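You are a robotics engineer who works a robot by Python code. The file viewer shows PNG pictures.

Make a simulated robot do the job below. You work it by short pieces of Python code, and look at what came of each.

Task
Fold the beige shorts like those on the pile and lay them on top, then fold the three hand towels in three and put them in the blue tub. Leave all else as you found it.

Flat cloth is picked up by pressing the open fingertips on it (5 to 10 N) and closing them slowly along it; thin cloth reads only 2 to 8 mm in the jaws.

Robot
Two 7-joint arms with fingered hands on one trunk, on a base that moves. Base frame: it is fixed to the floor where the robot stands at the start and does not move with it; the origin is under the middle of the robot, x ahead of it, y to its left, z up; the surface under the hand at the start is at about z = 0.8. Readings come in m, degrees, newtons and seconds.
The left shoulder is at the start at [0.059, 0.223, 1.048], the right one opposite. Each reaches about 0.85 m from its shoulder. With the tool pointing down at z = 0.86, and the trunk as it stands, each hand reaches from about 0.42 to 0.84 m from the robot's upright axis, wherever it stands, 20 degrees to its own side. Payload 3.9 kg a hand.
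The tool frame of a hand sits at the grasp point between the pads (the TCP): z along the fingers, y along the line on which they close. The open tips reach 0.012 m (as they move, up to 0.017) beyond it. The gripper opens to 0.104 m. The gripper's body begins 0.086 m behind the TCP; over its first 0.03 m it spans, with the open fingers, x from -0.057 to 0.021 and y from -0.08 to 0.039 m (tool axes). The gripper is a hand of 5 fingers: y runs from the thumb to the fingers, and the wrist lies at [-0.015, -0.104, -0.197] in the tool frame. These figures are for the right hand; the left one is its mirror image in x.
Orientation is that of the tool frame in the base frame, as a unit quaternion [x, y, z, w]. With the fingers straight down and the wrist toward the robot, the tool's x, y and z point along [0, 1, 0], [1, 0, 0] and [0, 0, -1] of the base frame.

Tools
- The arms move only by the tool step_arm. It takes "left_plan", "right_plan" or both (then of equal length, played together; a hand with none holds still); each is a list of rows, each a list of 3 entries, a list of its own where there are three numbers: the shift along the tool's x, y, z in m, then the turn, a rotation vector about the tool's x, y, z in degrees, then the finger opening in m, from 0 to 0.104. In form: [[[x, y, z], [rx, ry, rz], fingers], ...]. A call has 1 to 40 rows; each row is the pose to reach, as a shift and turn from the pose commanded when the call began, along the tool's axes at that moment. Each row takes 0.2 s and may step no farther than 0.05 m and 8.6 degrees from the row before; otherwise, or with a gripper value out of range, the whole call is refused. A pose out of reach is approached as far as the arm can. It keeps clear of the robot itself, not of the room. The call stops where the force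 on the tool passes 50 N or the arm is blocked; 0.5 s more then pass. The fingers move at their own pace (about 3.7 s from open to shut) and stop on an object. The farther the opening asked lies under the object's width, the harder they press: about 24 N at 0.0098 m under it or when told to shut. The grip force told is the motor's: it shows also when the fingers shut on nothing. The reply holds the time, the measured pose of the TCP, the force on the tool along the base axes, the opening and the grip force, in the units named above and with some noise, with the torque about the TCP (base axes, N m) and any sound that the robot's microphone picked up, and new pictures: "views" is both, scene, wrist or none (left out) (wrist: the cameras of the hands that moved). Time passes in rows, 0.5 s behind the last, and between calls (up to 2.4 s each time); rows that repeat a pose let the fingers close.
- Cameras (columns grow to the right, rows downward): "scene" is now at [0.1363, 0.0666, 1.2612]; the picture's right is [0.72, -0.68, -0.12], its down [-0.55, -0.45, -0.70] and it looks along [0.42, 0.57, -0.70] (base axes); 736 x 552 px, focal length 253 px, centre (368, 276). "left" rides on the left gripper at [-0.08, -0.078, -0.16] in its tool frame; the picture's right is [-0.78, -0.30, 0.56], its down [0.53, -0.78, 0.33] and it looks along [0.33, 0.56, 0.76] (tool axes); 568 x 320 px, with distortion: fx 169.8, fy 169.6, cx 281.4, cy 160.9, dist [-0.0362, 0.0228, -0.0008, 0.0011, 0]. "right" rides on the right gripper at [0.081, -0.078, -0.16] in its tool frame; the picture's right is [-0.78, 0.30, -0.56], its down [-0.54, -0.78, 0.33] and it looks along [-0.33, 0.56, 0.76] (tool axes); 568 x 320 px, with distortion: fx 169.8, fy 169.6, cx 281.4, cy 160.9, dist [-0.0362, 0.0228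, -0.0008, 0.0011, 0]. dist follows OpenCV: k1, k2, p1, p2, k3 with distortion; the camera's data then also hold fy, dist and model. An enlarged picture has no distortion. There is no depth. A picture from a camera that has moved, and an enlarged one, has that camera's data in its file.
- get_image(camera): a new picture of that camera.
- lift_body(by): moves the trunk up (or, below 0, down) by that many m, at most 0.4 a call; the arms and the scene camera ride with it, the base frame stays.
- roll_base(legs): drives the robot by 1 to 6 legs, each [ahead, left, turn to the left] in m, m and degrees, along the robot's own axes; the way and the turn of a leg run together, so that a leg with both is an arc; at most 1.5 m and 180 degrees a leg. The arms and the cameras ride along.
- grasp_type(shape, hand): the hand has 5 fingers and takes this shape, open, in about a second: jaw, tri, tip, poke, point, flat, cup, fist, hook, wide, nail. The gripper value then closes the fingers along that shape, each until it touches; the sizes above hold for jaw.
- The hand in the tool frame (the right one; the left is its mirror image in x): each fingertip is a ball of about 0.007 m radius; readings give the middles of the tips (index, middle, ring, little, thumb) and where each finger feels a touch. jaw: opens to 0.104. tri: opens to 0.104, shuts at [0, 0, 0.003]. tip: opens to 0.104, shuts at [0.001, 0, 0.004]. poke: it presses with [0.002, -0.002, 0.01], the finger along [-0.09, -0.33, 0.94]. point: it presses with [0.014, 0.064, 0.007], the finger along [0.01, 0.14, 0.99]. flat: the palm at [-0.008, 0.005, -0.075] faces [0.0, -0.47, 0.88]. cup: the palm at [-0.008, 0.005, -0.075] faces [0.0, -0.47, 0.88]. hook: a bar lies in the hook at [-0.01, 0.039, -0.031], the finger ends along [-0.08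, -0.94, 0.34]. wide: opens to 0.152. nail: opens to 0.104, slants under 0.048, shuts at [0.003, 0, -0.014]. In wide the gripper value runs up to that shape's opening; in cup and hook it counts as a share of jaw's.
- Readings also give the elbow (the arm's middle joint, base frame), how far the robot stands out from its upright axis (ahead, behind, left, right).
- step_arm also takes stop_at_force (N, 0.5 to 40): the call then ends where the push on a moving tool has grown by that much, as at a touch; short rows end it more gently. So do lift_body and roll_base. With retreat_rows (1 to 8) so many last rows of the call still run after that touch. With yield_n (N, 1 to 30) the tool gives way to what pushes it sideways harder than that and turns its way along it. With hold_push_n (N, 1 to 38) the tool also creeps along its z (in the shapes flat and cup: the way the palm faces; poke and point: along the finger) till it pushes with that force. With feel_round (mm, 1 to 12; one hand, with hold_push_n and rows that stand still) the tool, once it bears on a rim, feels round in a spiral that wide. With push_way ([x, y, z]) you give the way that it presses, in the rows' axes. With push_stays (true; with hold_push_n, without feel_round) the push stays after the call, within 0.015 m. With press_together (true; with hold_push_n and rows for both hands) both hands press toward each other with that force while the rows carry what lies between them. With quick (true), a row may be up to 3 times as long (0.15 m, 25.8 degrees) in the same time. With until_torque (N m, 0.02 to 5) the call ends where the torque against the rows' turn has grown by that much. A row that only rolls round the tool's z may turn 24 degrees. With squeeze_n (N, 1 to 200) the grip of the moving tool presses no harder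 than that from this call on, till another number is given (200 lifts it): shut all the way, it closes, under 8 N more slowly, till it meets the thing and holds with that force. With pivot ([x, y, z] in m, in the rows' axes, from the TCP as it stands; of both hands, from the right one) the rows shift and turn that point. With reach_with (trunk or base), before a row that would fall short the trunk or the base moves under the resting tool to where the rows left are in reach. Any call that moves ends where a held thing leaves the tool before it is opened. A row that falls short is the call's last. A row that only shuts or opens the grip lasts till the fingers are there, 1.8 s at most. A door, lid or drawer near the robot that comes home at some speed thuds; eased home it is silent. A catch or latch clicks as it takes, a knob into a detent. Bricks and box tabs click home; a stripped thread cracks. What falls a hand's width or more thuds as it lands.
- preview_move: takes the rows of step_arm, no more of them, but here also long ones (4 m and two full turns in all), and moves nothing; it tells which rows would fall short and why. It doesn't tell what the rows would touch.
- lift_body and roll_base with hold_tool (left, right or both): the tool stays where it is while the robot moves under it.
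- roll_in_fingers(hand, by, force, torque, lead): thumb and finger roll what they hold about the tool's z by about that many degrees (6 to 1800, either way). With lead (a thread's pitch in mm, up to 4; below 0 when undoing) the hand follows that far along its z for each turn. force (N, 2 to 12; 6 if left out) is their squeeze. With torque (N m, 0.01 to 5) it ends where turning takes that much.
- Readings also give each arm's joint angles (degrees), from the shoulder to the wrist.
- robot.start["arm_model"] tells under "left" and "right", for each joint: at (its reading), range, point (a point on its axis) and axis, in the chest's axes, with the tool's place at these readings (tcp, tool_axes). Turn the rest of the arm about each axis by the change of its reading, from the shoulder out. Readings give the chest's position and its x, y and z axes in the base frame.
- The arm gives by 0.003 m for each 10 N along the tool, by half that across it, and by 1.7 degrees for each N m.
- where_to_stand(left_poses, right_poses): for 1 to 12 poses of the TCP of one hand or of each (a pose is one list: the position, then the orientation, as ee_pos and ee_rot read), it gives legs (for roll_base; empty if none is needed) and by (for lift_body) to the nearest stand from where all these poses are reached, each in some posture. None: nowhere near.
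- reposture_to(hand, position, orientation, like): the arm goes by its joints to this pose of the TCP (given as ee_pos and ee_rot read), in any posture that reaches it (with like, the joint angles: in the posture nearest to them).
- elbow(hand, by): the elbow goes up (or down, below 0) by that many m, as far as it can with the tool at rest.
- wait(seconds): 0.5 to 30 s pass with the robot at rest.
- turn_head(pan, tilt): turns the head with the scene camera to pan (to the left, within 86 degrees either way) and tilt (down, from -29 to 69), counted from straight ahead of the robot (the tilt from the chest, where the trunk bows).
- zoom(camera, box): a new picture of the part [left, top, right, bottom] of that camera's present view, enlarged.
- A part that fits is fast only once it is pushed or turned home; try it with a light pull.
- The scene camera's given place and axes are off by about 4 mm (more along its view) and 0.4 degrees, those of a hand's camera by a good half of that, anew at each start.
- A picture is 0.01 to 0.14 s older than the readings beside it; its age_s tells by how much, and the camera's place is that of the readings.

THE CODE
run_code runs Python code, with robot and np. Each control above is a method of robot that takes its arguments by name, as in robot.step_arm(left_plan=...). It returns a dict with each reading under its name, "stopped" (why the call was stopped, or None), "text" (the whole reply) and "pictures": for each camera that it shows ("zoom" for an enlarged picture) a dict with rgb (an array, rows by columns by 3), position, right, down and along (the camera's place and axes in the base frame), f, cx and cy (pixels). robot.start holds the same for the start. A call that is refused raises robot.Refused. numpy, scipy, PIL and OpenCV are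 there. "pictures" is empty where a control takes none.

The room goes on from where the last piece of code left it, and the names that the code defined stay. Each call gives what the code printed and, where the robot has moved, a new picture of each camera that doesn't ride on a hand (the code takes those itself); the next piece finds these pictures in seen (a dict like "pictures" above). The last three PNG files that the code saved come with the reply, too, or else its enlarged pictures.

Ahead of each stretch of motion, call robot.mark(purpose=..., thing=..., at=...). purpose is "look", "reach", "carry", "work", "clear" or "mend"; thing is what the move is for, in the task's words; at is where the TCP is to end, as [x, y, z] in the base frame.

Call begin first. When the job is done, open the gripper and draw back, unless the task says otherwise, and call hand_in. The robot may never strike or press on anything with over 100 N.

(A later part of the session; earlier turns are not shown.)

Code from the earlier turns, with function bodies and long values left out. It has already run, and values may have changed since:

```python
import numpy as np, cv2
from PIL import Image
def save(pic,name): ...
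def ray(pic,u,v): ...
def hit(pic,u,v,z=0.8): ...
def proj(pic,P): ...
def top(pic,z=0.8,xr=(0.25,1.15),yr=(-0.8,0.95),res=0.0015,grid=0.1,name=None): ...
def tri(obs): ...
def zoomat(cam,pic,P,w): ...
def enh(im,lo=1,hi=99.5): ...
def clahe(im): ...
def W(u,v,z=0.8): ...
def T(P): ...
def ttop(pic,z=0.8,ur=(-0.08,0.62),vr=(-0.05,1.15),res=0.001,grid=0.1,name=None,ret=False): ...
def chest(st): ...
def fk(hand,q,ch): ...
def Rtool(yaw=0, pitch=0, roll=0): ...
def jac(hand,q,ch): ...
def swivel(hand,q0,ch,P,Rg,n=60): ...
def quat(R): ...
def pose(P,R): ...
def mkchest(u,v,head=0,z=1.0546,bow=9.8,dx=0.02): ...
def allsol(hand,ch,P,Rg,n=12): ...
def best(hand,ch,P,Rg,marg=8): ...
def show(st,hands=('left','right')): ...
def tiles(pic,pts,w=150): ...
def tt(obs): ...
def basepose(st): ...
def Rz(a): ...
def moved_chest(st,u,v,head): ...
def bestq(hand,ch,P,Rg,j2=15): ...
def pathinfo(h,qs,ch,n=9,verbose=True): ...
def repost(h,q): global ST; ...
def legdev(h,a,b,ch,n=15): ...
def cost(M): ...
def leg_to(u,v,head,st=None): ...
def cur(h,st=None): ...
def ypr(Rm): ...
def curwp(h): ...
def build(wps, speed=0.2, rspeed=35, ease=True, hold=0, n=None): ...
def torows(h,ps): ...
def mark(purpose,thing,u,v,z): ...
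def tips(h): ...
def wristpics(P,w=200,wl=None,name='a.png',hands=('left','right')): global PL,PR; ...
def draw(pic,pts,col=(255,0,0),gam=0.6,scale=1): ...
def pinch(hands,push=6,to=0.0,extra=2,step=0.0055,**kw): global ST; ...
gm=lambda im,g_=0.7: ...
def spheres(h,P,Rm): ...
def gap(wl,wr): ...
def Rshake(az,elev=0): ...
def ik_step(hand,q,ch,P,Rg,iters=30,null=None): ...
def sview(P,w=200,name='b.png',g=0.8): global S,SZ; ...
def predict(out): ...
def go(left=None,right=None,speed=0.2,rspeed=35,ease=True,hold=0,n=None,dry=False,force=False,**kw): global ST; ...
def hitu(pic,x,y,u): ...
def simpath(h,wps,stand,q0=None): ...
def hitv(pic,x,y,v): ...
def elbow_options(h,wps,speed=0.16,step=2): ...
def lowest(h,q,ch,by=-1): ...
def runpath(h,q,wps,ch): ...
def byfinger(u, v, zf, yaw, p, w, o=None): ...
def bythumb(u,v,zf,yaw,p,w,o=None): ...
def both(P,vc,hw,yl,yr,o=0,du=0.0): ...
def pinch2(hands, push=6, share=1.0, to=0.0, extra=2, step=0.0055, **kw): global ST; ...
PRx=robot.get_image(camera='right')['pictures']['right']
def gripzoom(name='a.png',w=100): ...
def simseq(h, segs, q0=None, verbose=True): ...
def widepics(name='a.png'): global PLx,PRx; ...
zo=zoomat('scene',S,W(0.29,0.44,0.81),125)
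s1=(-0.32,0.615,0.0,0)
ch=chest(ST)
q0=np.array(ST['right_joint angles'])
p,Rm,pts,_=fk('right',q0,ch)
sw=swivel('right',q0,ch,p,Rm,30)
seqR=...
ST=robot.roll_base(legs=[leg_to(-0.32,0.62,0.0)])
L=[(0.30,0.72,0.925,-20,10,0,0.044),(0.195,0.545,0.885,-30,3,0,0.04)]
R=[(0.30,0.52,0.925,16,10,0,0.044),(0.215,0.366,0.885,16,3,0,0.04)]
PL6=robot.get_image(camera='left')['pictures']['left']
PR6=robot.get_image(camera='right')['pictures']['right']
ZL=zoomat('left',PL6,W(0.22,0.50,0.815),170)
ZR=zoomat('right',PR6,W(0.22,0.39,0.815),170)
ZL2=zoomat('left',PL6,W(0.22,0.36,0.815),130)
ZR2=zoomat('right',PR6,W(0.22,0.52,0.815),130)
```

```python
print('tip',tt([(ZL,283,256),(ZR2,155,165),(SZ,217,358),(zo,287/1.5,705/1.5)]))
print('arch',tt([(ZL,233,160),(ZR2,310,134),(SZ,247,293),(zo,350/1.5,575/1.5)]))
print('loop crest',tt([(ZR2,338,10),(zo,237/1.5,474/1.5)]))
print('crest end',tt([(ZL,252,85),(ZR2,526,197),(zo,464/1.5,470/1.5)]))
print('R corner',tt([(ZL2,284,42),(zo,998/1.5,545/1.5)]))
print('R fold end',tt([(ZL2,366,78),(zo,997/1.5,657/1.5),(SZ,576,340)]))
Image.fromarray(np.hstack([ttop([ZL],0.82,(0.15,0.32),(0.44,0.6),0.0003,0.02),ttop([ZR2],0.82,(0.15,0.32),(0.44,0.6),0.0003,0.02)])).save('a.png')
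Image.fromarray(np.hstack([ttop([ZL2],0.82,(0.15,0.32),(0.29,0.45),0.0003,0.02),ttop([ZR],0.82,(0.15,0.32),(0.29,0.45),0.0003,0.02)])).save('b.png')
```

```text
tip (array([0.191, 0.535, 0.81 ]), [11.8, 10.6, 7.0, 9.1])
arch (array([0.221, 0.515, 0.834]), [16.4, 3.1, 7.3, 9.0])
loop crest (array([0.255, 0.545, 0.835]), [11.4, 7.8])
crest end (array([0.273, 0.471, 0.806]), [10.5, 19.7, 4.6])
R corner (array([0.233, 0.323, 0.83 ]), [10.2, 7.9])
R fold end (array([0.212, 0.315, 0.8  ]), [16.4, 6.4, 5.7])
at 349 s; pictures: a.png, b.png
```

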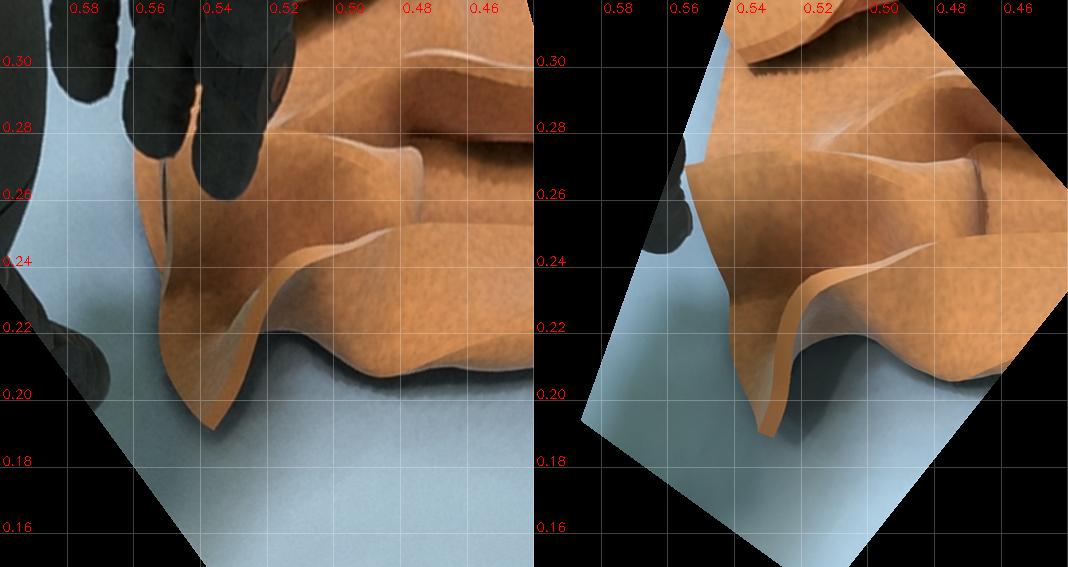

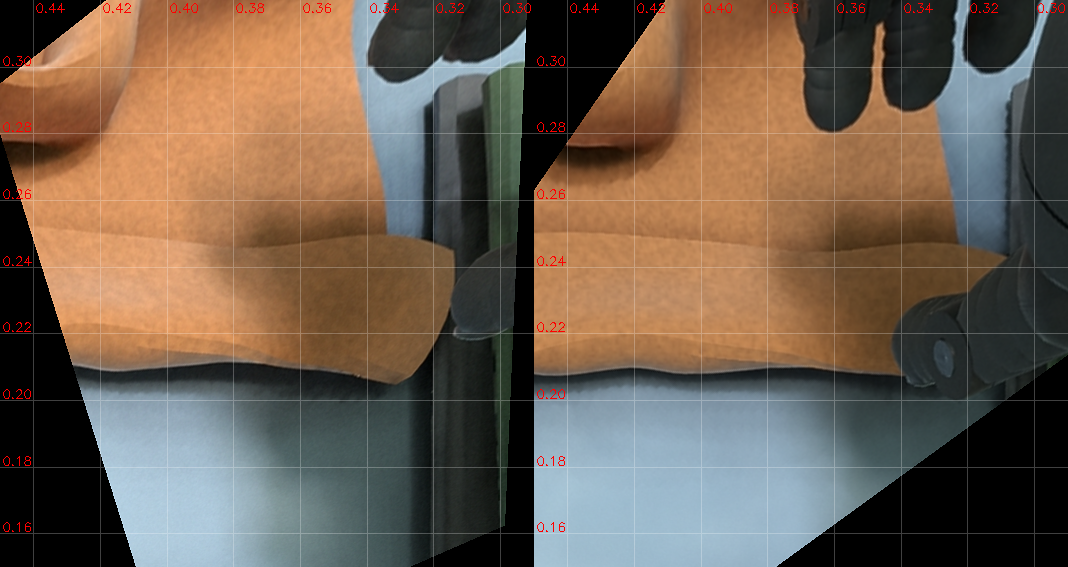

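```python
L=[(0.199,0.535,0.85,-68,0,0,0.037),(0.200,0.533,0.816,-70,0,0,0.037)]
R=[(0.226,0.367,0.85,13,3,0,0.045),(0.227,0.367,0.819,13,3,0,0.045)]
print(gap(L[-1],R[-1]))
mark('reach','orange hand towel',*L[-1][:3])
go(left=L,right=R,speed=0.07,rspeed=40)
print(tips('left'),tips('right'))
gripzoom(w=130); sview((0.22,0.45,0.82),150,'b.png');
```

```text
0.091
 pred left 12 rows; q end [ 51.   2. -51.  65.  54. -65. -28.] elbow end [-0.047  0.838  0.986] elb v [0.838 0.852] wrist v [0.62  0.638] err 0.0003
 pred right 12 rows; q end [ 62.  53. -81.  93.  45. -43.  42.] elbow end [-0.115  0.149  1.086] elb v [0.132 0.149] wrist v [0.321 0.327] err 0.0001
left tcp [0.2   0.534 0.817] F [-0.4, 0.3, 1.9] open 0.0387 grip 0.2 q [50.7, 1.3, -50.3, 65.1, 53.3, -65.7, -28.1] elb [-0.047  0.839  0.986]
right tcp [0.226 0.368 0.819] F [0.0, 0.2, -0.1] open 0.0447 grip 0.0 q [62.4, 53.1, -81.2, 93.1, 45.7, -42.6, 41.5] elb [-0.117  0.151  1.09 ]
t 351.5 stopped None base [-0.322  0.626] 0.1 chest [-0.342  0.622  1.192] bow 1.7 travel [-0.306, 0.086] out [0.61, 0.36, 0.29, 0.55]
  > left joints allow a turn about the tool's z of: [40.0, -90.0]
  > right joints allow a turn about the tool's z of: [170.0, -20.0]
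[[0.203 0.508 0.813]
 [0.219 0.513 0.814]
 [0.235 0.52  0.816]
 [0.249 0.522 0.829]
 [0.19  0.559 0.813]] [[0.254 0.381 0.818]
 [0.258 0.364 0.817]
 [0.262 0.347 0.819]
 [0.266 0.333 0.833]
 [0.198 0.361 0.815]]
at 352 s; pictures: scene, a.png, b.png
```

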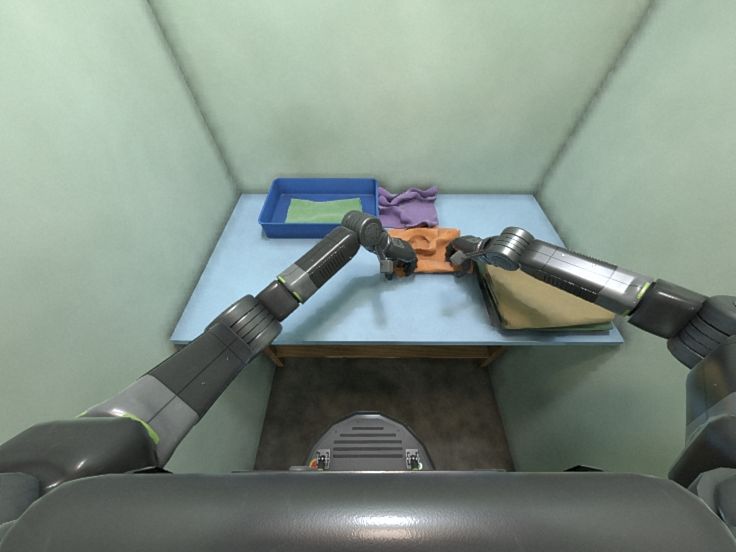

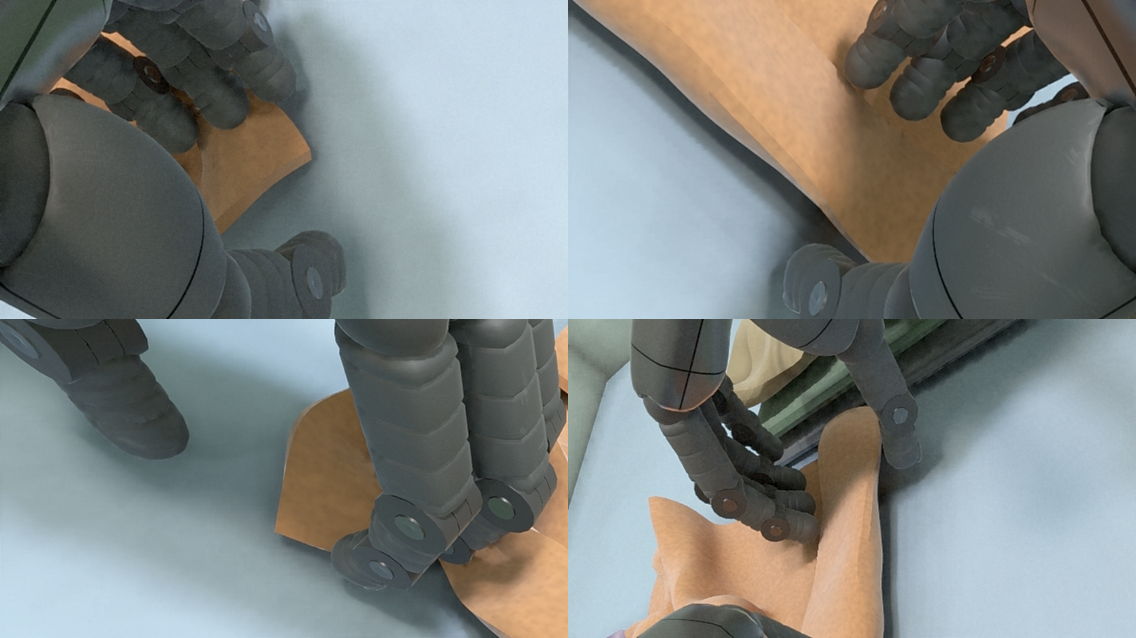

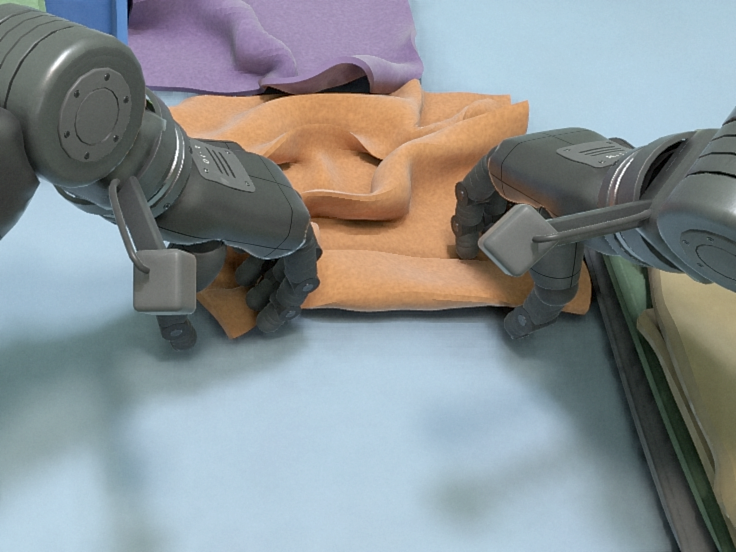

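```python
L=[byfinger(0.209,0.511,0.8105,-88,0,0.034),byfinger(0.209,0.513,0.8095,-90,0,0.018),byfinger(0.209,0.517,0.8095,-90,0,0.002,0.0)]
R=[bythumb(0.199,0.361,0.812,13,2,0.040),bythumb(0.201,0.361,0.8115,13,2,0.021),bythumb(0.204,0.362,0.812,13,2,0.002,0.0)]
print(np.round(L,3),np.round(R,3))
go(left=L,right=R,speed=0.03,rspeed=30,ease=False,hold=3)
gripzoom(w=130); sview((0.22,0.45,0.82),150,'b.png');
```

```text
[[  0.208   0.536   0.815 -88.      0.      0.      0.034]
 [  0.209   0.53    0.814 -90.      0.      0.      0.018]
 [  0.209   0.526   0.814 -90.      0.      0.      0.   ]] [[ 0.226  0.367  0.817 13.     2.     0.     0.04 ]
 [ 0.219  0.365  0.816 13.     2.     0.     0.021]
 [ 0.213  0.364  0.816 13.     2.     0.     0.   ]]
 pred left 14 rows; q end [ 58.  -5. -49.  46.  68. -70. -59.] elbow end [-0.026  0.802  1.021] elb v [0.802 0.83 ] wrist v [0.63  0.641] err 0.0003
 pred right 14 rows; q end [ 62.  54. -81.  95.  45. -44.  43.] elbow end [-0.122  0.142  1.089] elb v [0.142 0.15 ] wrist v [0.324 0.328] err 0.0
left tcp [0.209 0.525 0.815] F [-0.2, -1.4, 4.6] open 0.0 grip 23.9 q [63.1, -1.3, -65.0, 46.1, 82.8, -63.1, -56.5] elb [-0.012  0.821  1.042]
right tcp [0.212 0.364 0.818] F [-0.2, 2.1, 2.8] open 0.0 grip 23.9 q [61.8, 54.7, -81.2, 95.5, 45.3, -44.0, 42.8] elb [-0.124  0.146  1.092]
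t 354.8 stopped None base [-0.322  0.626] 0.1 chest [-0.343  0.623  1.192] bow 1.7 travel [-0.306, 0.086] out [0.6, 0.36, 0.28, 0.55]
  > left joints allow a turn about the tool's z of: [10.0, -130.0]
  > right joints allow a turn about the tool's z of: [180.0, -20.0]
at 355 s; pictures: scene, a.png, b.png
```

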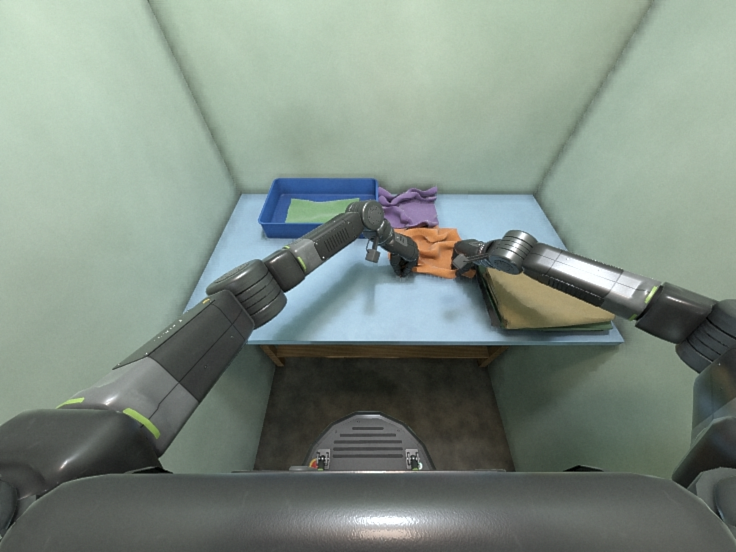

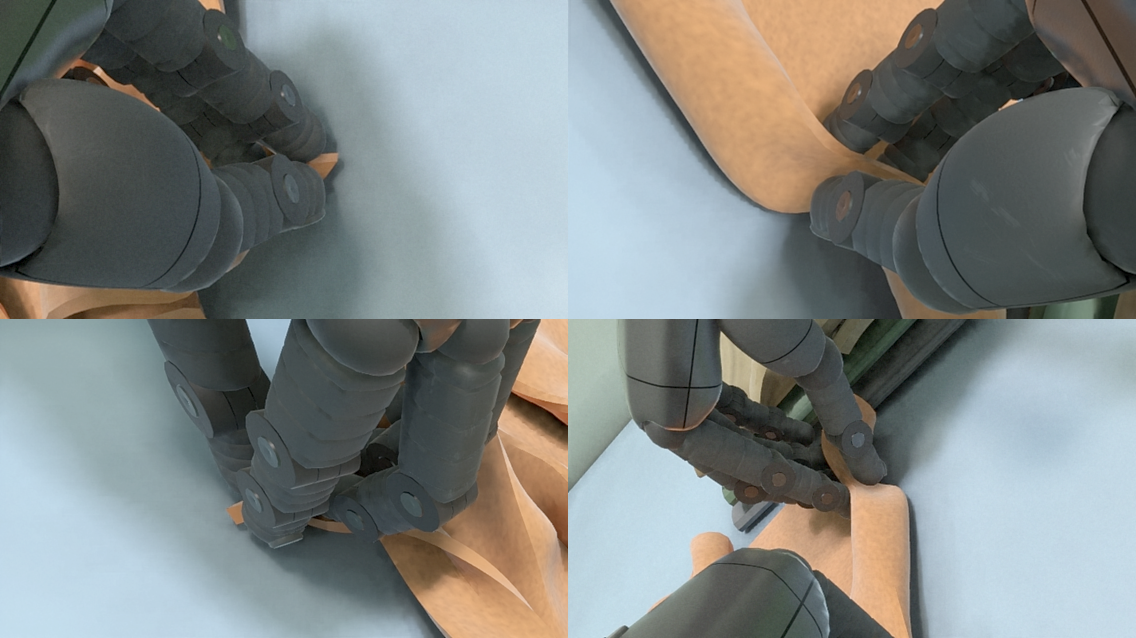

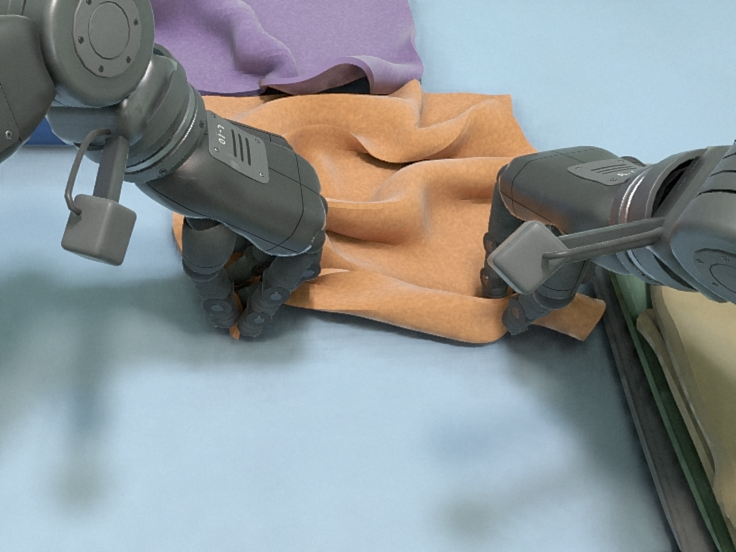

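```python
L=[(0.207,0.532,0.84,-84,2,0,0),(0.20,0.565,0.90,-62,10,0,0)]
R=[(0.211,0.366,0.84,13,4,0,0),(0.20,0.385,0.895,14,12,0,0)]
mark('carry','orange hand towel',*L[-1][:3])
go(left=L,right=R,speed=0.10)
gripzoom(w=150); sview((0.22,0.47,0.86),180,'b.png');
```

```text
pred left 7 rows; q end [ 59.  19. -63.  85.  63. -54.  -7.] elbow end [-0.032  0.932  1.031] elb v [0.829 0.932] wrist v [0.635 0.693] err 0.0001
 pred right 7 rows; q end [ 62.  61. -77. 110.  36. -47.  52.] elbow end [-0.146  0.122  1.107] elb v [0.122 0.14 ] wrist v [0.324 0.336] err 0.0003
left tcp [0.2   0.565 0.898] F [-0.5, -0.4, 0.3] open 0.0 grip 24.0 q [58.5, 18.0, -62.1, 85.3, 62.1, -54.8, -7.2] elb [-0.034  0.932  1.026]
right tcp [0.2   0.384 0.893] F [-0.2, 0.5, -0.5] open 0.0 grip 23.8 q [62.6, 61.0, -77.4, 110.4, 35.2, -46.1, 52.4] elb [-0.147  0.124  1.11 ]
t 356.8 stopped None base [-0.322  0.626] 0.1 chest [-0.342  0.623  1.192] bow 1.7 travel [-0.306, 0.086] out [0.58, 0.36, 0.38, 0.57]
  > left joints allow a turn about the tool's z of: [90.0, -120.0]
  > right joints allow a turn about the tool's z of: [140.0, -30.0]
at 357 s; pictures: scene, a.png, b.png
```

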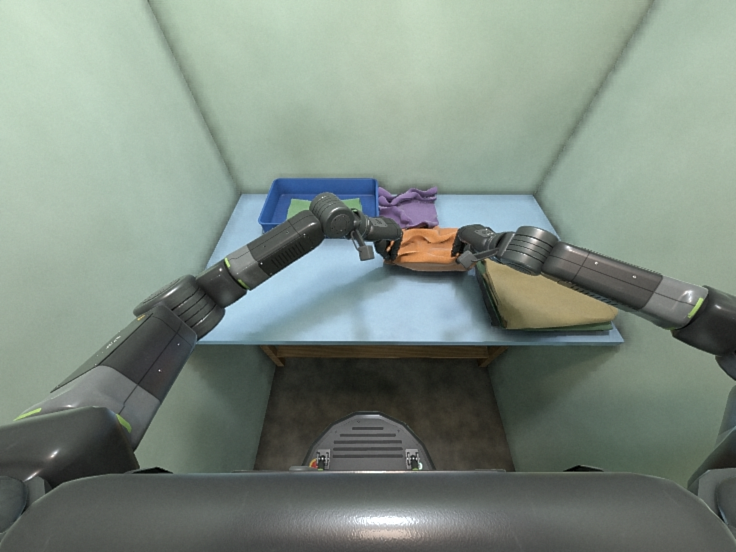

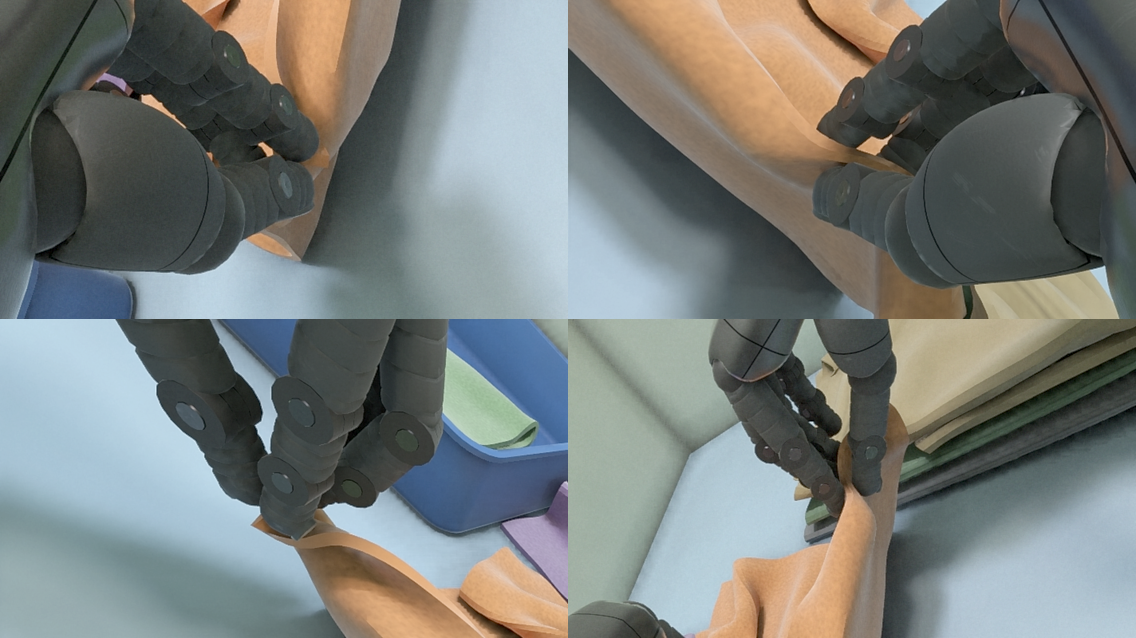

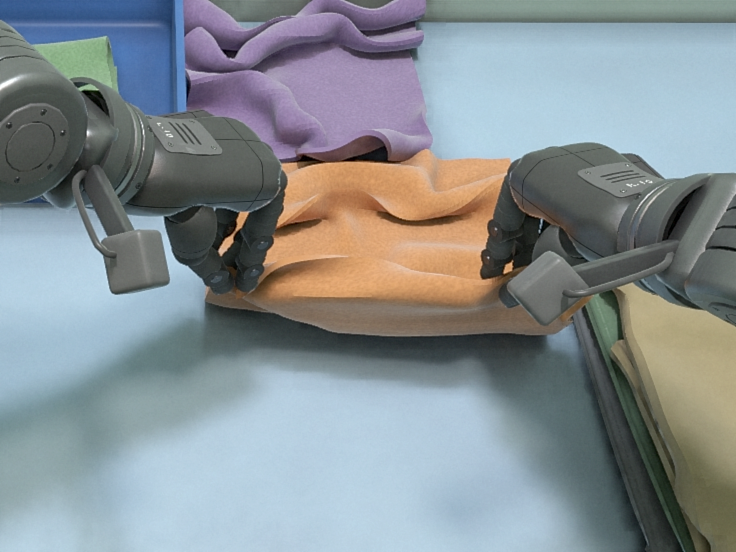

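```python
L=[(0.205,0.63,1.02,-42,26,0,0),(0.27,0.71,1.15,-28,42,0,0),(0.33,0.74,1.20,-24,46,0,0)]
R=[(0.205,0.445,1.01,16,26,0,0),(0.27,0.522,1.135,18,42,0,0),(0.33,0.55,1.185,18,46,0,0)]
go(left=L,right=R,speed=0.16,dry=True)
elbow_options('left',L+[(0.12,0.74,1.0,-24,36,0,0),(0.04,0.74,0.87,-24,28,0,0),(0.175,0.73,0.815,-10,0,0,0),(0.26,0.87,1.15,-10,30,0,0)],step=2)
elbow_options('right',R+[(0.12,0.55,0.98,18,36,0,0),(0.04,0.55,0.86,18,28,0,0),(0.175,0.52,0.815,16,0,0,0),(0.26,0.66,1.15,16,30,0,0)],step=3)
```

```text
pred left 14 rows; q end [ 66.  32. -38.  97.  37. -49.  24.] elbow end [-0.04   1.007  1.084] elb v [0.941 1.019] wrist v [0.703 0.841] err 0.0003
  WALL/TABLE RISK
 pred right 14 rows; q end [ 82.  34. -66.  98.  21. -50.  58.] elbow end [-0.025  0.228  1.149] elb v [0.121 0.228] wrist v [0.341 0.469] err 0.0003
dry True False
by 0.179 [  96.   18. -118.   85.   90.  -17.    8.] v0 0.928 path v 0.938..1.125 J2min 20 end [ 94.  63. -79. 110.  49. -51.  51.] err 0.000
by 0.154 [  91.   20. -110.   85.   85.  -23.    8.] v0 0.939 path v 0.952..1.125 J2min 23 end [ 90.  62. -74. 110.  49. -53.  49.] err 0.000
by 0.128 [  85.   22. -102.   85.   81.  -28.    6.] v0 0.946 path v 0.960..1.124 J2min 24 end [ 85.  61. -67. 110.  48. -55.  47.] err 0.000
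by 0.102 [ 80.  22. -94.  85.  77. -34.   4.] v0 0.950 path v 0.963..1.123 J2min 25 end [ 78.  60. -59. 110.  48. -58.  44.] err 0.000
by 0.075 [ 74.  22. -86.  85.  73. -39.   2.] v0 0.950 path v 0.963..1.119 J2min 25 end [ 72.  57. -50. 110.  46. -61.  40.] err 0.000
by 0.049 [ 69.  22. -78.  85.  70. -44.  -1.] v0 0.946 path v 0.959..1.113 J2min 24 end [ 65.  53. -40. 110.  45. -65.  36.] err 0.000
by 0.024 [ 64.  20. -70.  85.  66. -50.  -4.] v0 0.939 path v 0.952..1.101 J2min 22 end [ 59.  48. -31. 110.  43. -70.  30.] err 0.000
by 0.000 [ 58.  18. -62.  85.  62. -55.  -7.] v0 0.929 path v 0.940..1.081 J2min 20 end [ 55.  41. -21. 110.  39. -75.  24.] err 0.000
by -0.022 [ 54.  15. -54.  85.  58. -60. -11.] v0 0.914 path v 0.925..1.053 J2min 17 end [ 52.  34. -13. 110.  36. -81.  17.] err 0.000
by -0.043 [ 49.  12. -47.  85.  54. -65. -14.] v0 0.896 path v 0.906..1.017 J2min 13 end [ 50.  26.  -6. 110.  31. -85.  10.] err 0.000
by -0.060 [ 45.   8. -40.  85.  49. -70. -19.] v0 0.875 path v 0.875..0.976 J2min 7 end [ 50.  18.  -0. 110.  26. -89.   2.] err 0.000
by -0.074 [ 42.   3. -33.  85.  44. -74. -23.] v0 0.851 path v 0.838..0.931 J2min -0 end [ 50.  11.   6. 110.  21. -93.  -5.] err 0.000
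by -0.083 [ 39.  -2. -26.  85.  39. -78. -28.] v0 0.824 path v 0.800..0.885 J2min -7 end [ 51.   4.  11. 110.  16. -95. -12.] err 0.000
by -0.088 [ 37.  -7. -20.  85.  34. -82. -33.] v0 0.796 path v 0.762..0.836 J2min -14 end [ 52.  -2.  16. 110.  11. -97. -19.] err 0.000
by -0.089 [ 35. -13. -13.  85.  28. -85. -38.] v0 0.767 path v 0.729..0.808 J2min -21 end [ 54.  -8.  20. 110.   7. -97. -24.] err 0.000
by 0.121 [ 107.   54. -134.  110.   23.  -33.   89.] v0 0.141 path v 0.137..0.324 J2min 16 end [ 124.   16. -116.   99.   45.  -52.   96.] err 0.000
by 0.095 [  99.   57. -123.  110.   28.  -35.   79.] v0 0.130 path v 0.127..0.309 J2min 19 end [ 116.   19. -106.   99.   42.  -58.   88.] err 0.000
by 0.068 [  90.   60. -111.  110.   31.  -38.   70.] v0 0.123 path v 0.122..0.302 J2min 20 end [108.  20. -96.  99.  40. -63.  80.] err 0.000
by 0.043 [ 80.  61. -99. 110.  33. -41.  63.] v0 0.120 path v 0.119..0.302 J2min 20 end [100.  20. -86.  99.  36. -68.  73.] err 0.000
by 0.017 [ 69.  61. -86. 110.  34. -44.  57.] v0 0.119 path v 0.119..0.308 J2min 19 end [ 92.  19. -76.  99.  32. -73.  66.] err 0.000
by -0.009 [ 59.  61. -73. 110.  35. -47.  50.] v0 0.122 path v 0.122..0.319 J2min 17 end [ 84.  17. -67.  99.  28. -77.  59.] err 0.000
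by -0.037 [ 49.  58. -60. 110.  36. -51.  44.] v0 0.128 path v 0.129..0.336 J2min 14 end [ 78.  14. -59.  99.  23. -80.  52.] err 0.000
by -0.068 [ 40.  55. -48. 110.  36. -55.  37.] v0 0.139 path v 0.140..0.356 J2min 10 end [ 72.  10. -52.  99.  19. -83.  46.] err 0.000
by -0.103 [ 32.  49. -36. 110.  35. -59.  29.] v0 0.158 path v 0.160..0.378 J2min 6 end [ 68.   6. -45.  99.  14. -84.  39.] err 0.000
by -0.139 [ 26.  42. -24. 110.  34. -65.  21.] v0 0.187 path v 0.189..0.403 J2min 1 end [ 64.   1. -39.  99.  10. -86.  32.] err 0.000
at 357 s; pictures: scene
```

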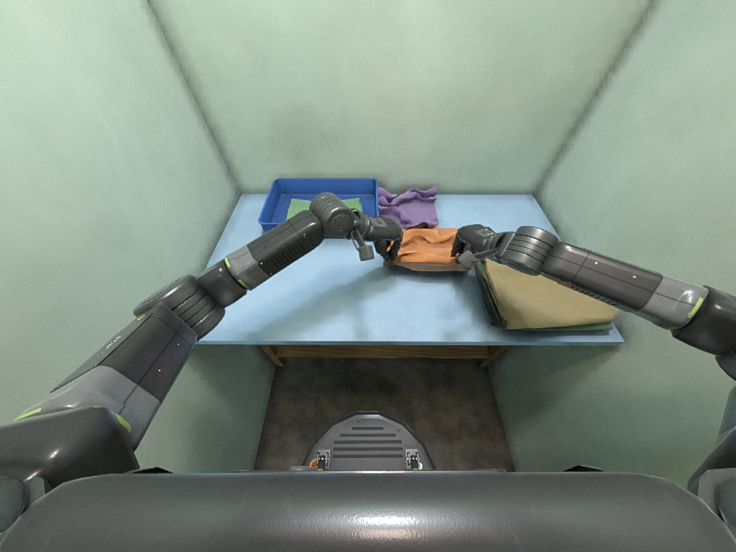

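```python
mark('carry','orange hand towel',0.33,0.73,1.20)
ST=robot.elbow(hand='left',by=-0.06); show(ST,('left',))
L=[(0.205,0.62,1.02,-44,26,0,0),(0.26,0.695,1.15,-32,42,0,0),(0.325,0.725,1.20,-28,46,0,0)]
R=[(0.205,0.437,1.012,16,26,0,0),(0.26,0.508,1.14,18,42,0,0),(0.325,0.537,1.19,18,46,0,0)]
go(left=L,right=R,speed=0.15)
sview((0.3,0.63,1.0),330,'b.png'); widepics()
```

```text
left tcp [0.2   0.565 0.898] F [-0.5, 0.2, 0.2] open 0.0 grip 24.1 q [45.9, 8.0, -40.3, 85.3, 49.8, -69.3, -18.2] elb [-0.066  0.88   0.968]
t 358.1 stopped None base [-0.322  0.626] 0.1 chest [-0.342  0.623  1.191] bow 1.7 travel [-0.306, 0.086] out [0.58, 0.36, 0.33, 0.57]
 pred left 15 rows; q end [ 57.  16. -17.  96.  37. -60.   2.] elbow end [-0.03   0.926  1.029] elb v [0.884 0.931] wrist v [0.701 0.839] err 0.0001
 pred right 15 rows; q end [ 82.  37. -66. 100.  23. -50.  57.] elbow end [-0.031  0.217  1.152] elb v [0.119 0.217] wrist v [0.34  0.456] err 0.0002
left tcp [0.325 0.726 1.2  ] F [-0.6, -0.2, 0.0] open 0.0 grip 23.9 q [58.7, 18.6, -20.6, 96.6, 37.7, -58.5, 5.6] elb [-0.03   0.945  1.036]
right tcp [0.324 0.536 1.19 ] F [0.2, 0.9, -0.8] open 0.0 grip 23.8 q [81.5, 37.3, -64.9, 100.6, 23.4, -49.7, 56.6] elb [-0.035  0.217  1.151]
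t 362.5 stopped None base [-0.322  0.626] 0.1 chest [-0.341  0.624  1.191] bow 1.8 travel [-0.306, 0.086] out [0.67, 0.36, 0.39, 0.48]
  > left joints allow a turn about the tool's z of: [170.0, -130.0]
  > right joints allow a turn about the tool's z of: [100.0, -30.0]
at 364 s; pictures: scene, b.png, a.png
```

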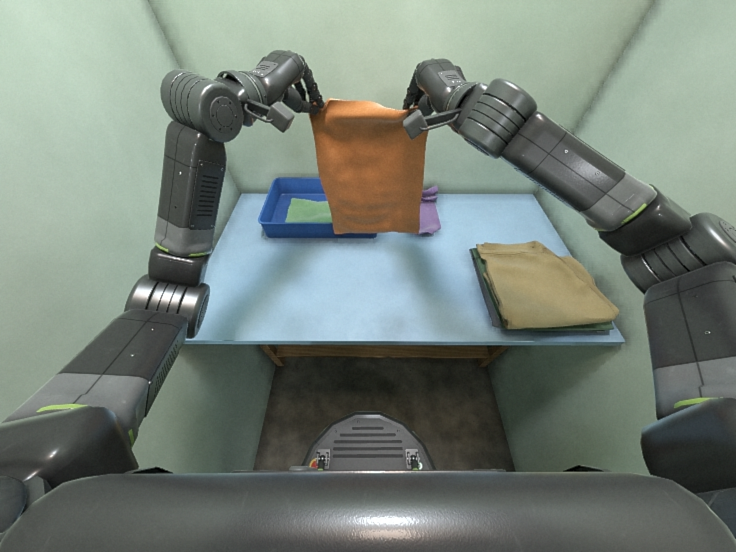

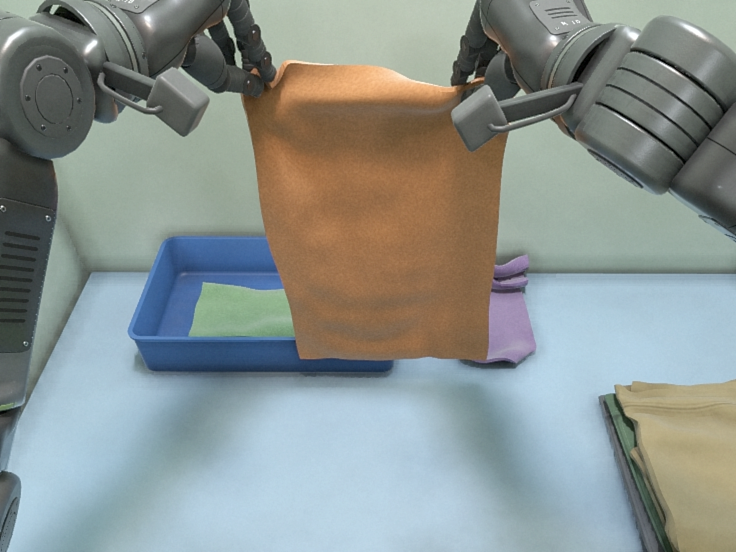

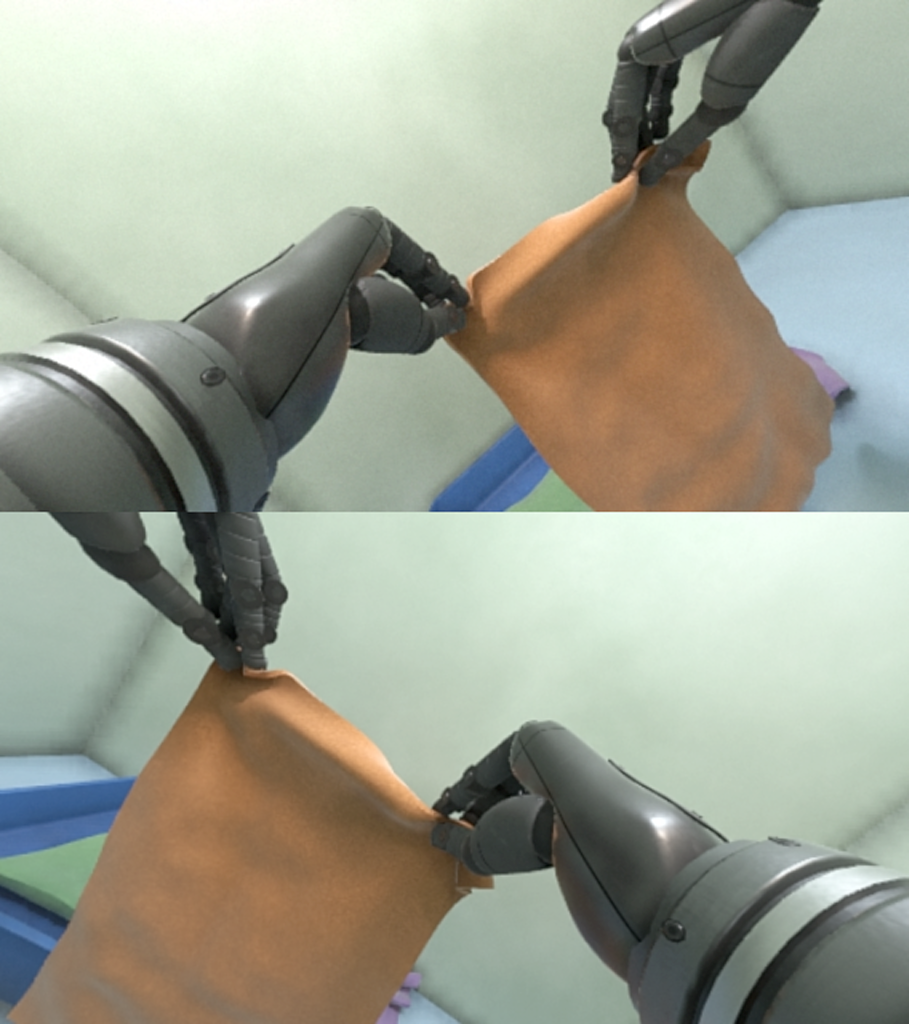

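```python
for x,y in [(300,358),(395,359),(487,360)]: print([np.round(hitu(SZ,x,y,u),3) for u in (0.31,0.325,0.34)])
print(tt([(SZ,300,358),(PRx,12/1.6,(1018-512)/1.6)]))
gripzoom(w=100)
```

```text
[array([0.31 , 0.722, 0.865]), array([0.325, 0.724, 0.851]), array([0.34 , 0.727, 0.836])]
[array([0.31 , 0.595, 0.863]), array([0.325, 0.595, 0.849]), array([0.34 , 0.594, 0.834])]
[array([0.31 , 0.473, 0.861]), array([0.325, 0.469, 0.847]), array([0.34 , 0.465, 0.832])]
(array([0.336, 0.724, 0.838]), [2.4, 4.1])
at 366 s; pictures: a.png
```

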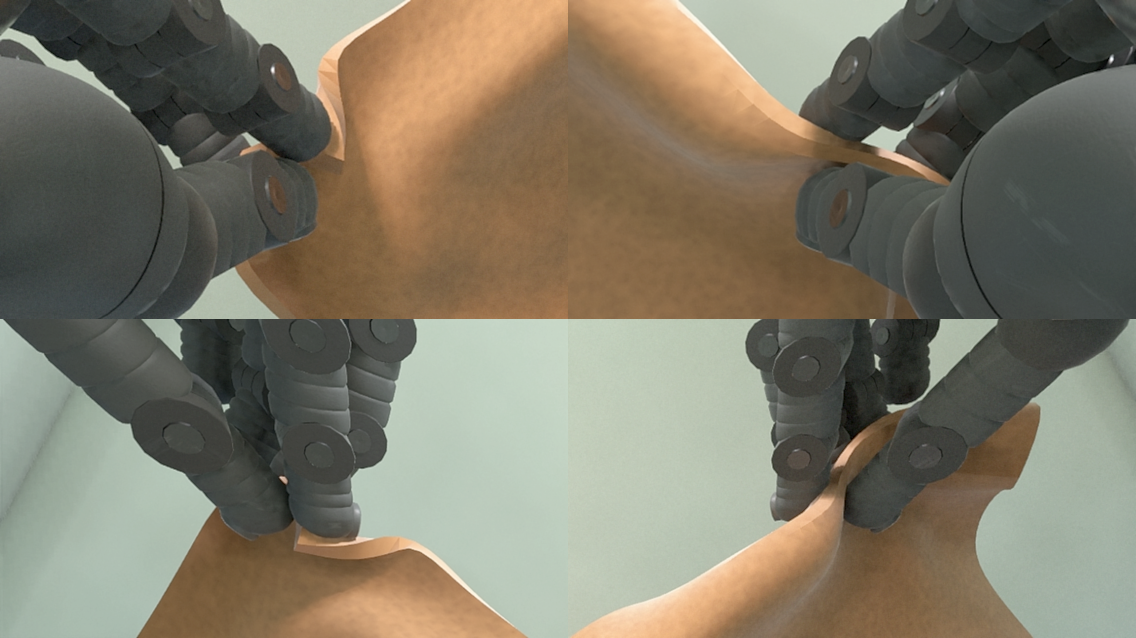

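```python
PP=[(0.312,1.168,45),(0.29,1.157,44),(0.255,1.149,42),(0.21,1.11,39),(0.12,1.015,31),(0.055,0.93,24),(0.025,0.868,20)]
L=[(u,0.725,z,-28,p,0,0) for u,z,p in PP]; R=[(u,0.536,z-0.01,18,p,0,0) for u,z,p in PP]
mark('work','orange hand towel',*L[-1][:3])
go(left=L,right=R,speed=0.14)
sview((0.18,0.6,0.82),260,'b.png'); ttop([SZ],0.804,(-0.04,0.4),(0.42,0.8),0.0006,0.05,'c.png');
```

```text
pred left 18 rows; q end [ -5.  32. -26. 140.  10. -60.  18.] elbow end [-0.319  1.011  0.908] elb v [0.946 1.011] wrist v [0.816 0.839] err 0.0038
  WALL/TABLE RISK
 pred right 18 rows; q end [ 43.  48. -87. 139. -12. -75.  78.] elbow end [-0.148  0.168  1.013] elb v [0.166 0.214] wrist v [0.455 0.47 ] err 0.0023
Traceback (most recent call last):
  File "code157", line 4, in <module>
    go(left=L,right=R,speed=0.14)
    ~~^^^^^^^^^^^^^^^^^^^^^^^^^^^
  File "code49", line 21, in go
    if not (okk and safe) and not force: raise RuntimeError('NOT MOVED')
                                         ^^^^^^^^^^^^^^^^^^^^^^^^^^^^^^^
RuntimeError: NOT MOVED
at 366 s; pictures: scene
```

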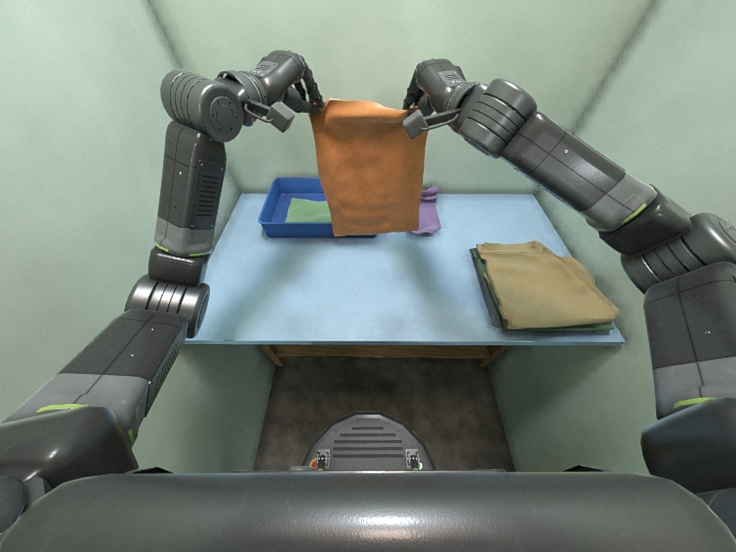

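```python
sview((0.3,0.63,1.0),330,'b.png')
PP=[(0.312,1.168,45,-27),(0.29,1.157,44,-26),(0.255,1.149,42,-25),(0.21,1.11,38,-23),(0.125,1.02,29,-19),(0.065,0.935,21,-16),(0.04,0.868,16,-15)]
L=[(u,0.722,z,y,p,0,0) for u,z,p,y in PP]; R=[(u,0.533,z-0.01,20,p,0,0) for u,z,p,y in PP]
print([gap(a,b) for a,b in zip(L,R)])
go(left=L,right=R,speed=0.14,dry=True)
```

```text
[np.float64(0.112), np.float64(0.108), np.float64(0.103), np.float64(0.092), np.float64(0.069), np.float64(0.049), np.float64(0.04)]
 pred left 18 rows; q end [  2.  27. -35. 138.  -3. -75.  32.] elbow end [-0.282  0.982  0.893] elb v [0.944 0.982] wrist v [0.777 0.836] err 0.0022
 pred right 18 rows; q end [ 46.  49. -84. 136.  -1. -71.  74.] elbow end [-0.139  0.165  1.026] elb v [0.16  0.211] wrist v [0.446 0.466] err 0.0002
dry True True
at 366 s; pictures: scene, b.png
```

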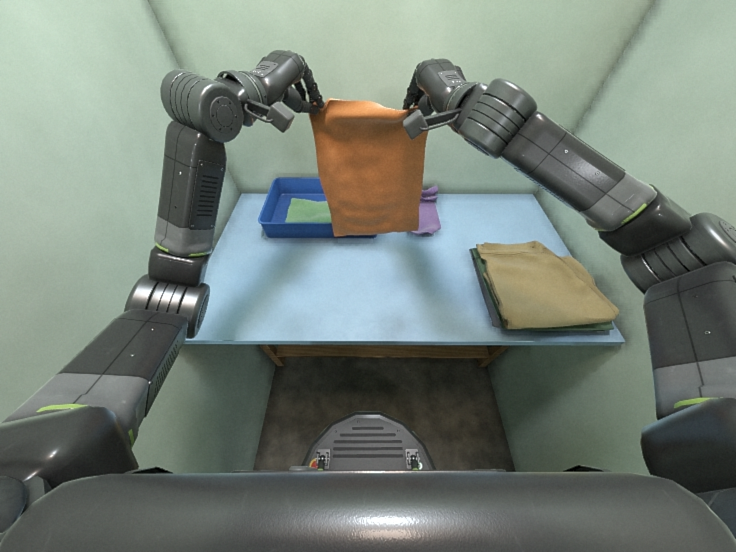

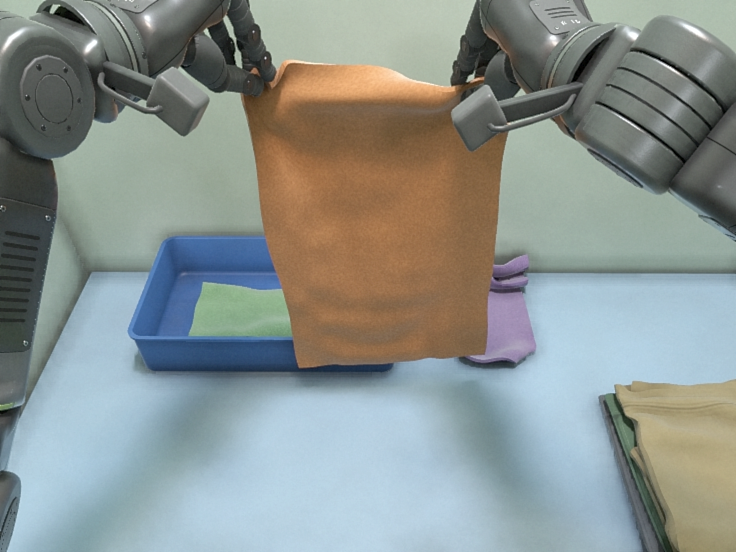

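```python
mark('work','orange hand towel',*L[-1][:3])
go(left=L,right=R,speed=0.14)
sview((0.18,0.6,0.82),260,'b.png'); ttop([SZ],0.804,(-0.04,0.4),(0.42,0.8),0.0006,0.05,'c.png');
```

```text
pred left 18 rows; q end [  2.  27. -35. 138.  -3. -75.  32.] elbow end [-0.282  0.982  0.893] elb v [0.944 0.982] wrist v [0.777 0.836] err 0.0022
 pred right 18 rows; q end [ 46.  49. -84. 136.  -1. -71.  74.] elbow end [-0.139  0.165  1.026] elb v [0.16  0.211] wrist v [0.446 0.466] err 0.0002
left tcp [0.038 0.721 0.869] F [-0.2, -1.2, 0.5] open 0.0 grip 24.6 q [2.8, 26.3, -35.4, 138.0, -3.8, -75.8, 32.1] elb [-0.282  0.982  0.893]
right tcp [0.039 0.533 0.858] F [-0.2, 1.6, -0.3] open 0.0 grip 23.9 q [46.6, 49.1, -85.2, 136.0, -2.2, -71.0, 74.5] elb [-0.14   0.167  1.03 ]
t 369.6 stopped None base [-0.322  0.626] 0.1 chest [-0.344  0.624  1.192] bow 1.6 travel [-0.306, 0.086] out [0.4, 0.36, 0.43, 0.52]
  > left joints allow a turn about the tool's z of: [310.0, -50.0]
  > right joints allow a turn about the tool's z of: [80.0, -70.0]
at 370 s; pictures: scene, b.png, c.png
```

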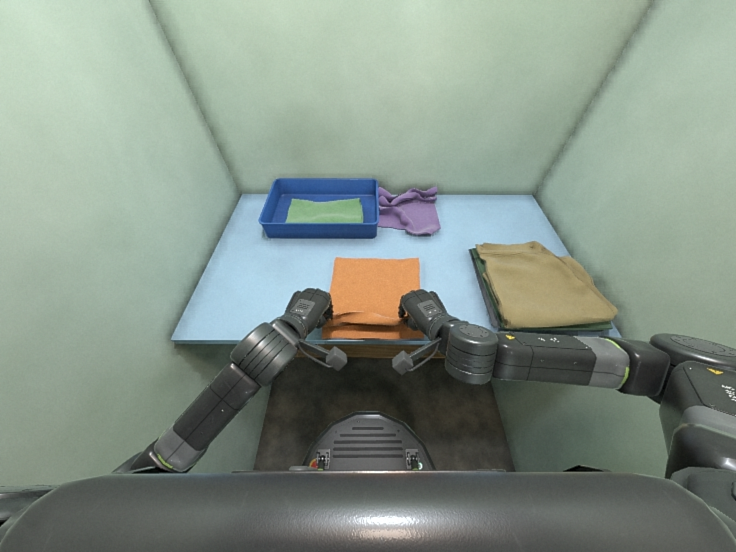

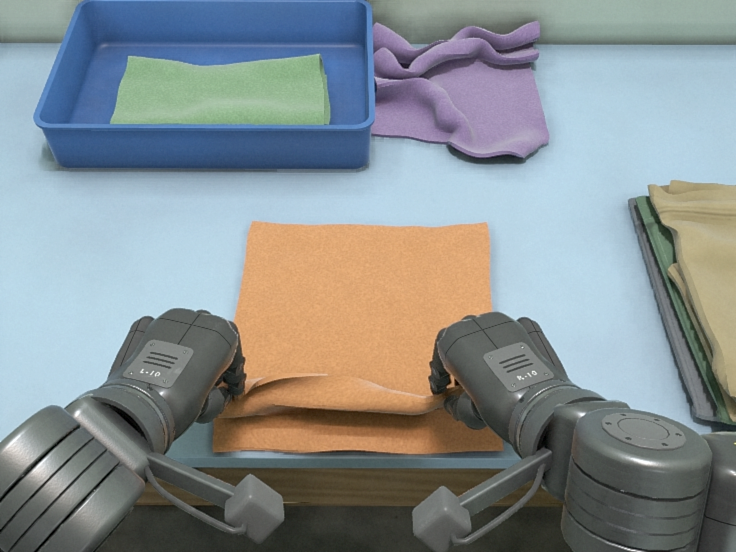

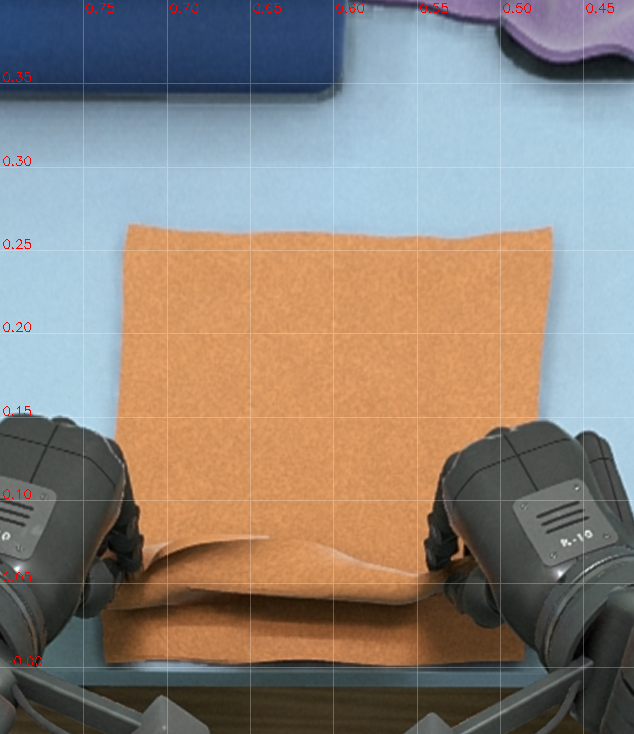

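```python
L=[(0.028,0.722,0.858,-15,14,0,0.012),(0.028,0.722,0.858,-15,13,0,0.05),(0.05,0.722,0.90,-14,12,0,0.05)]
R=[(0.028,0.532,0.85,20,14,0,0.012),(0.028,0.530,0.85,20,13,0,0.05),(0.05,0.525,0.90,19,12,0,0.05)]
mark('clear','orange hand towel',*L[-1][:3])
go(left=L,right=R,speed=0.12)
sview((0.15,0.6,0.82),240,'b.png'); ttop([SZ],0.804,(-0.04,0.4),(0.42,0.8),0.0006,0.05,'c.png'); widepics()
```

```text
pred left 13 rows; q end [ 11.  23. -33. 139.   3. -88.  30.] elbow end [-0.237  0.964  0.894] elb v [0.964 0.984] wrist v [0.771 0.776] err 0.0003
 pred right 13 rows; q end [ 55.  49. -81. 138.  14. -76.  71.] elbow end [-0.119  0.164  1.055] elb v [0.164 0.166] wrist v [0.464 0.467] err 0.0001
left tcp [0.051 0.722 0.899] F [-0.4, 0.4, 0.7] open 0.0492 grip 0.1 q [11.2, 22.6, -33.4, 138.6, 2.7, -88.4, 29.8] elb [-0.237  0.963  0.891]
right tcp [0.052 0.526 0.9  ] F [0.2, -0.4, -0.1] open 0.0486 grip 0.1 q [55.1, 49.5, -80.5, 138.3, 15.1, -75.6, 70.5] elb [-0.119  0.165  1.058]
t 373.5 stopped None base [-0.322  0.626] 0.1 chest [-0.344  0.624  1.191] bow 1.6 travel [-0.306, 0.086] out [0.44, 0.36, 0.41, 0.53]
  > left joints allow a turn about the tool's z of: [270.0, -60.0]
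  > right joints allow a turn about the tool's z of: [40.0, -260.0]
at 373 s; pictures: scene, b.png, c.png, a.png
```

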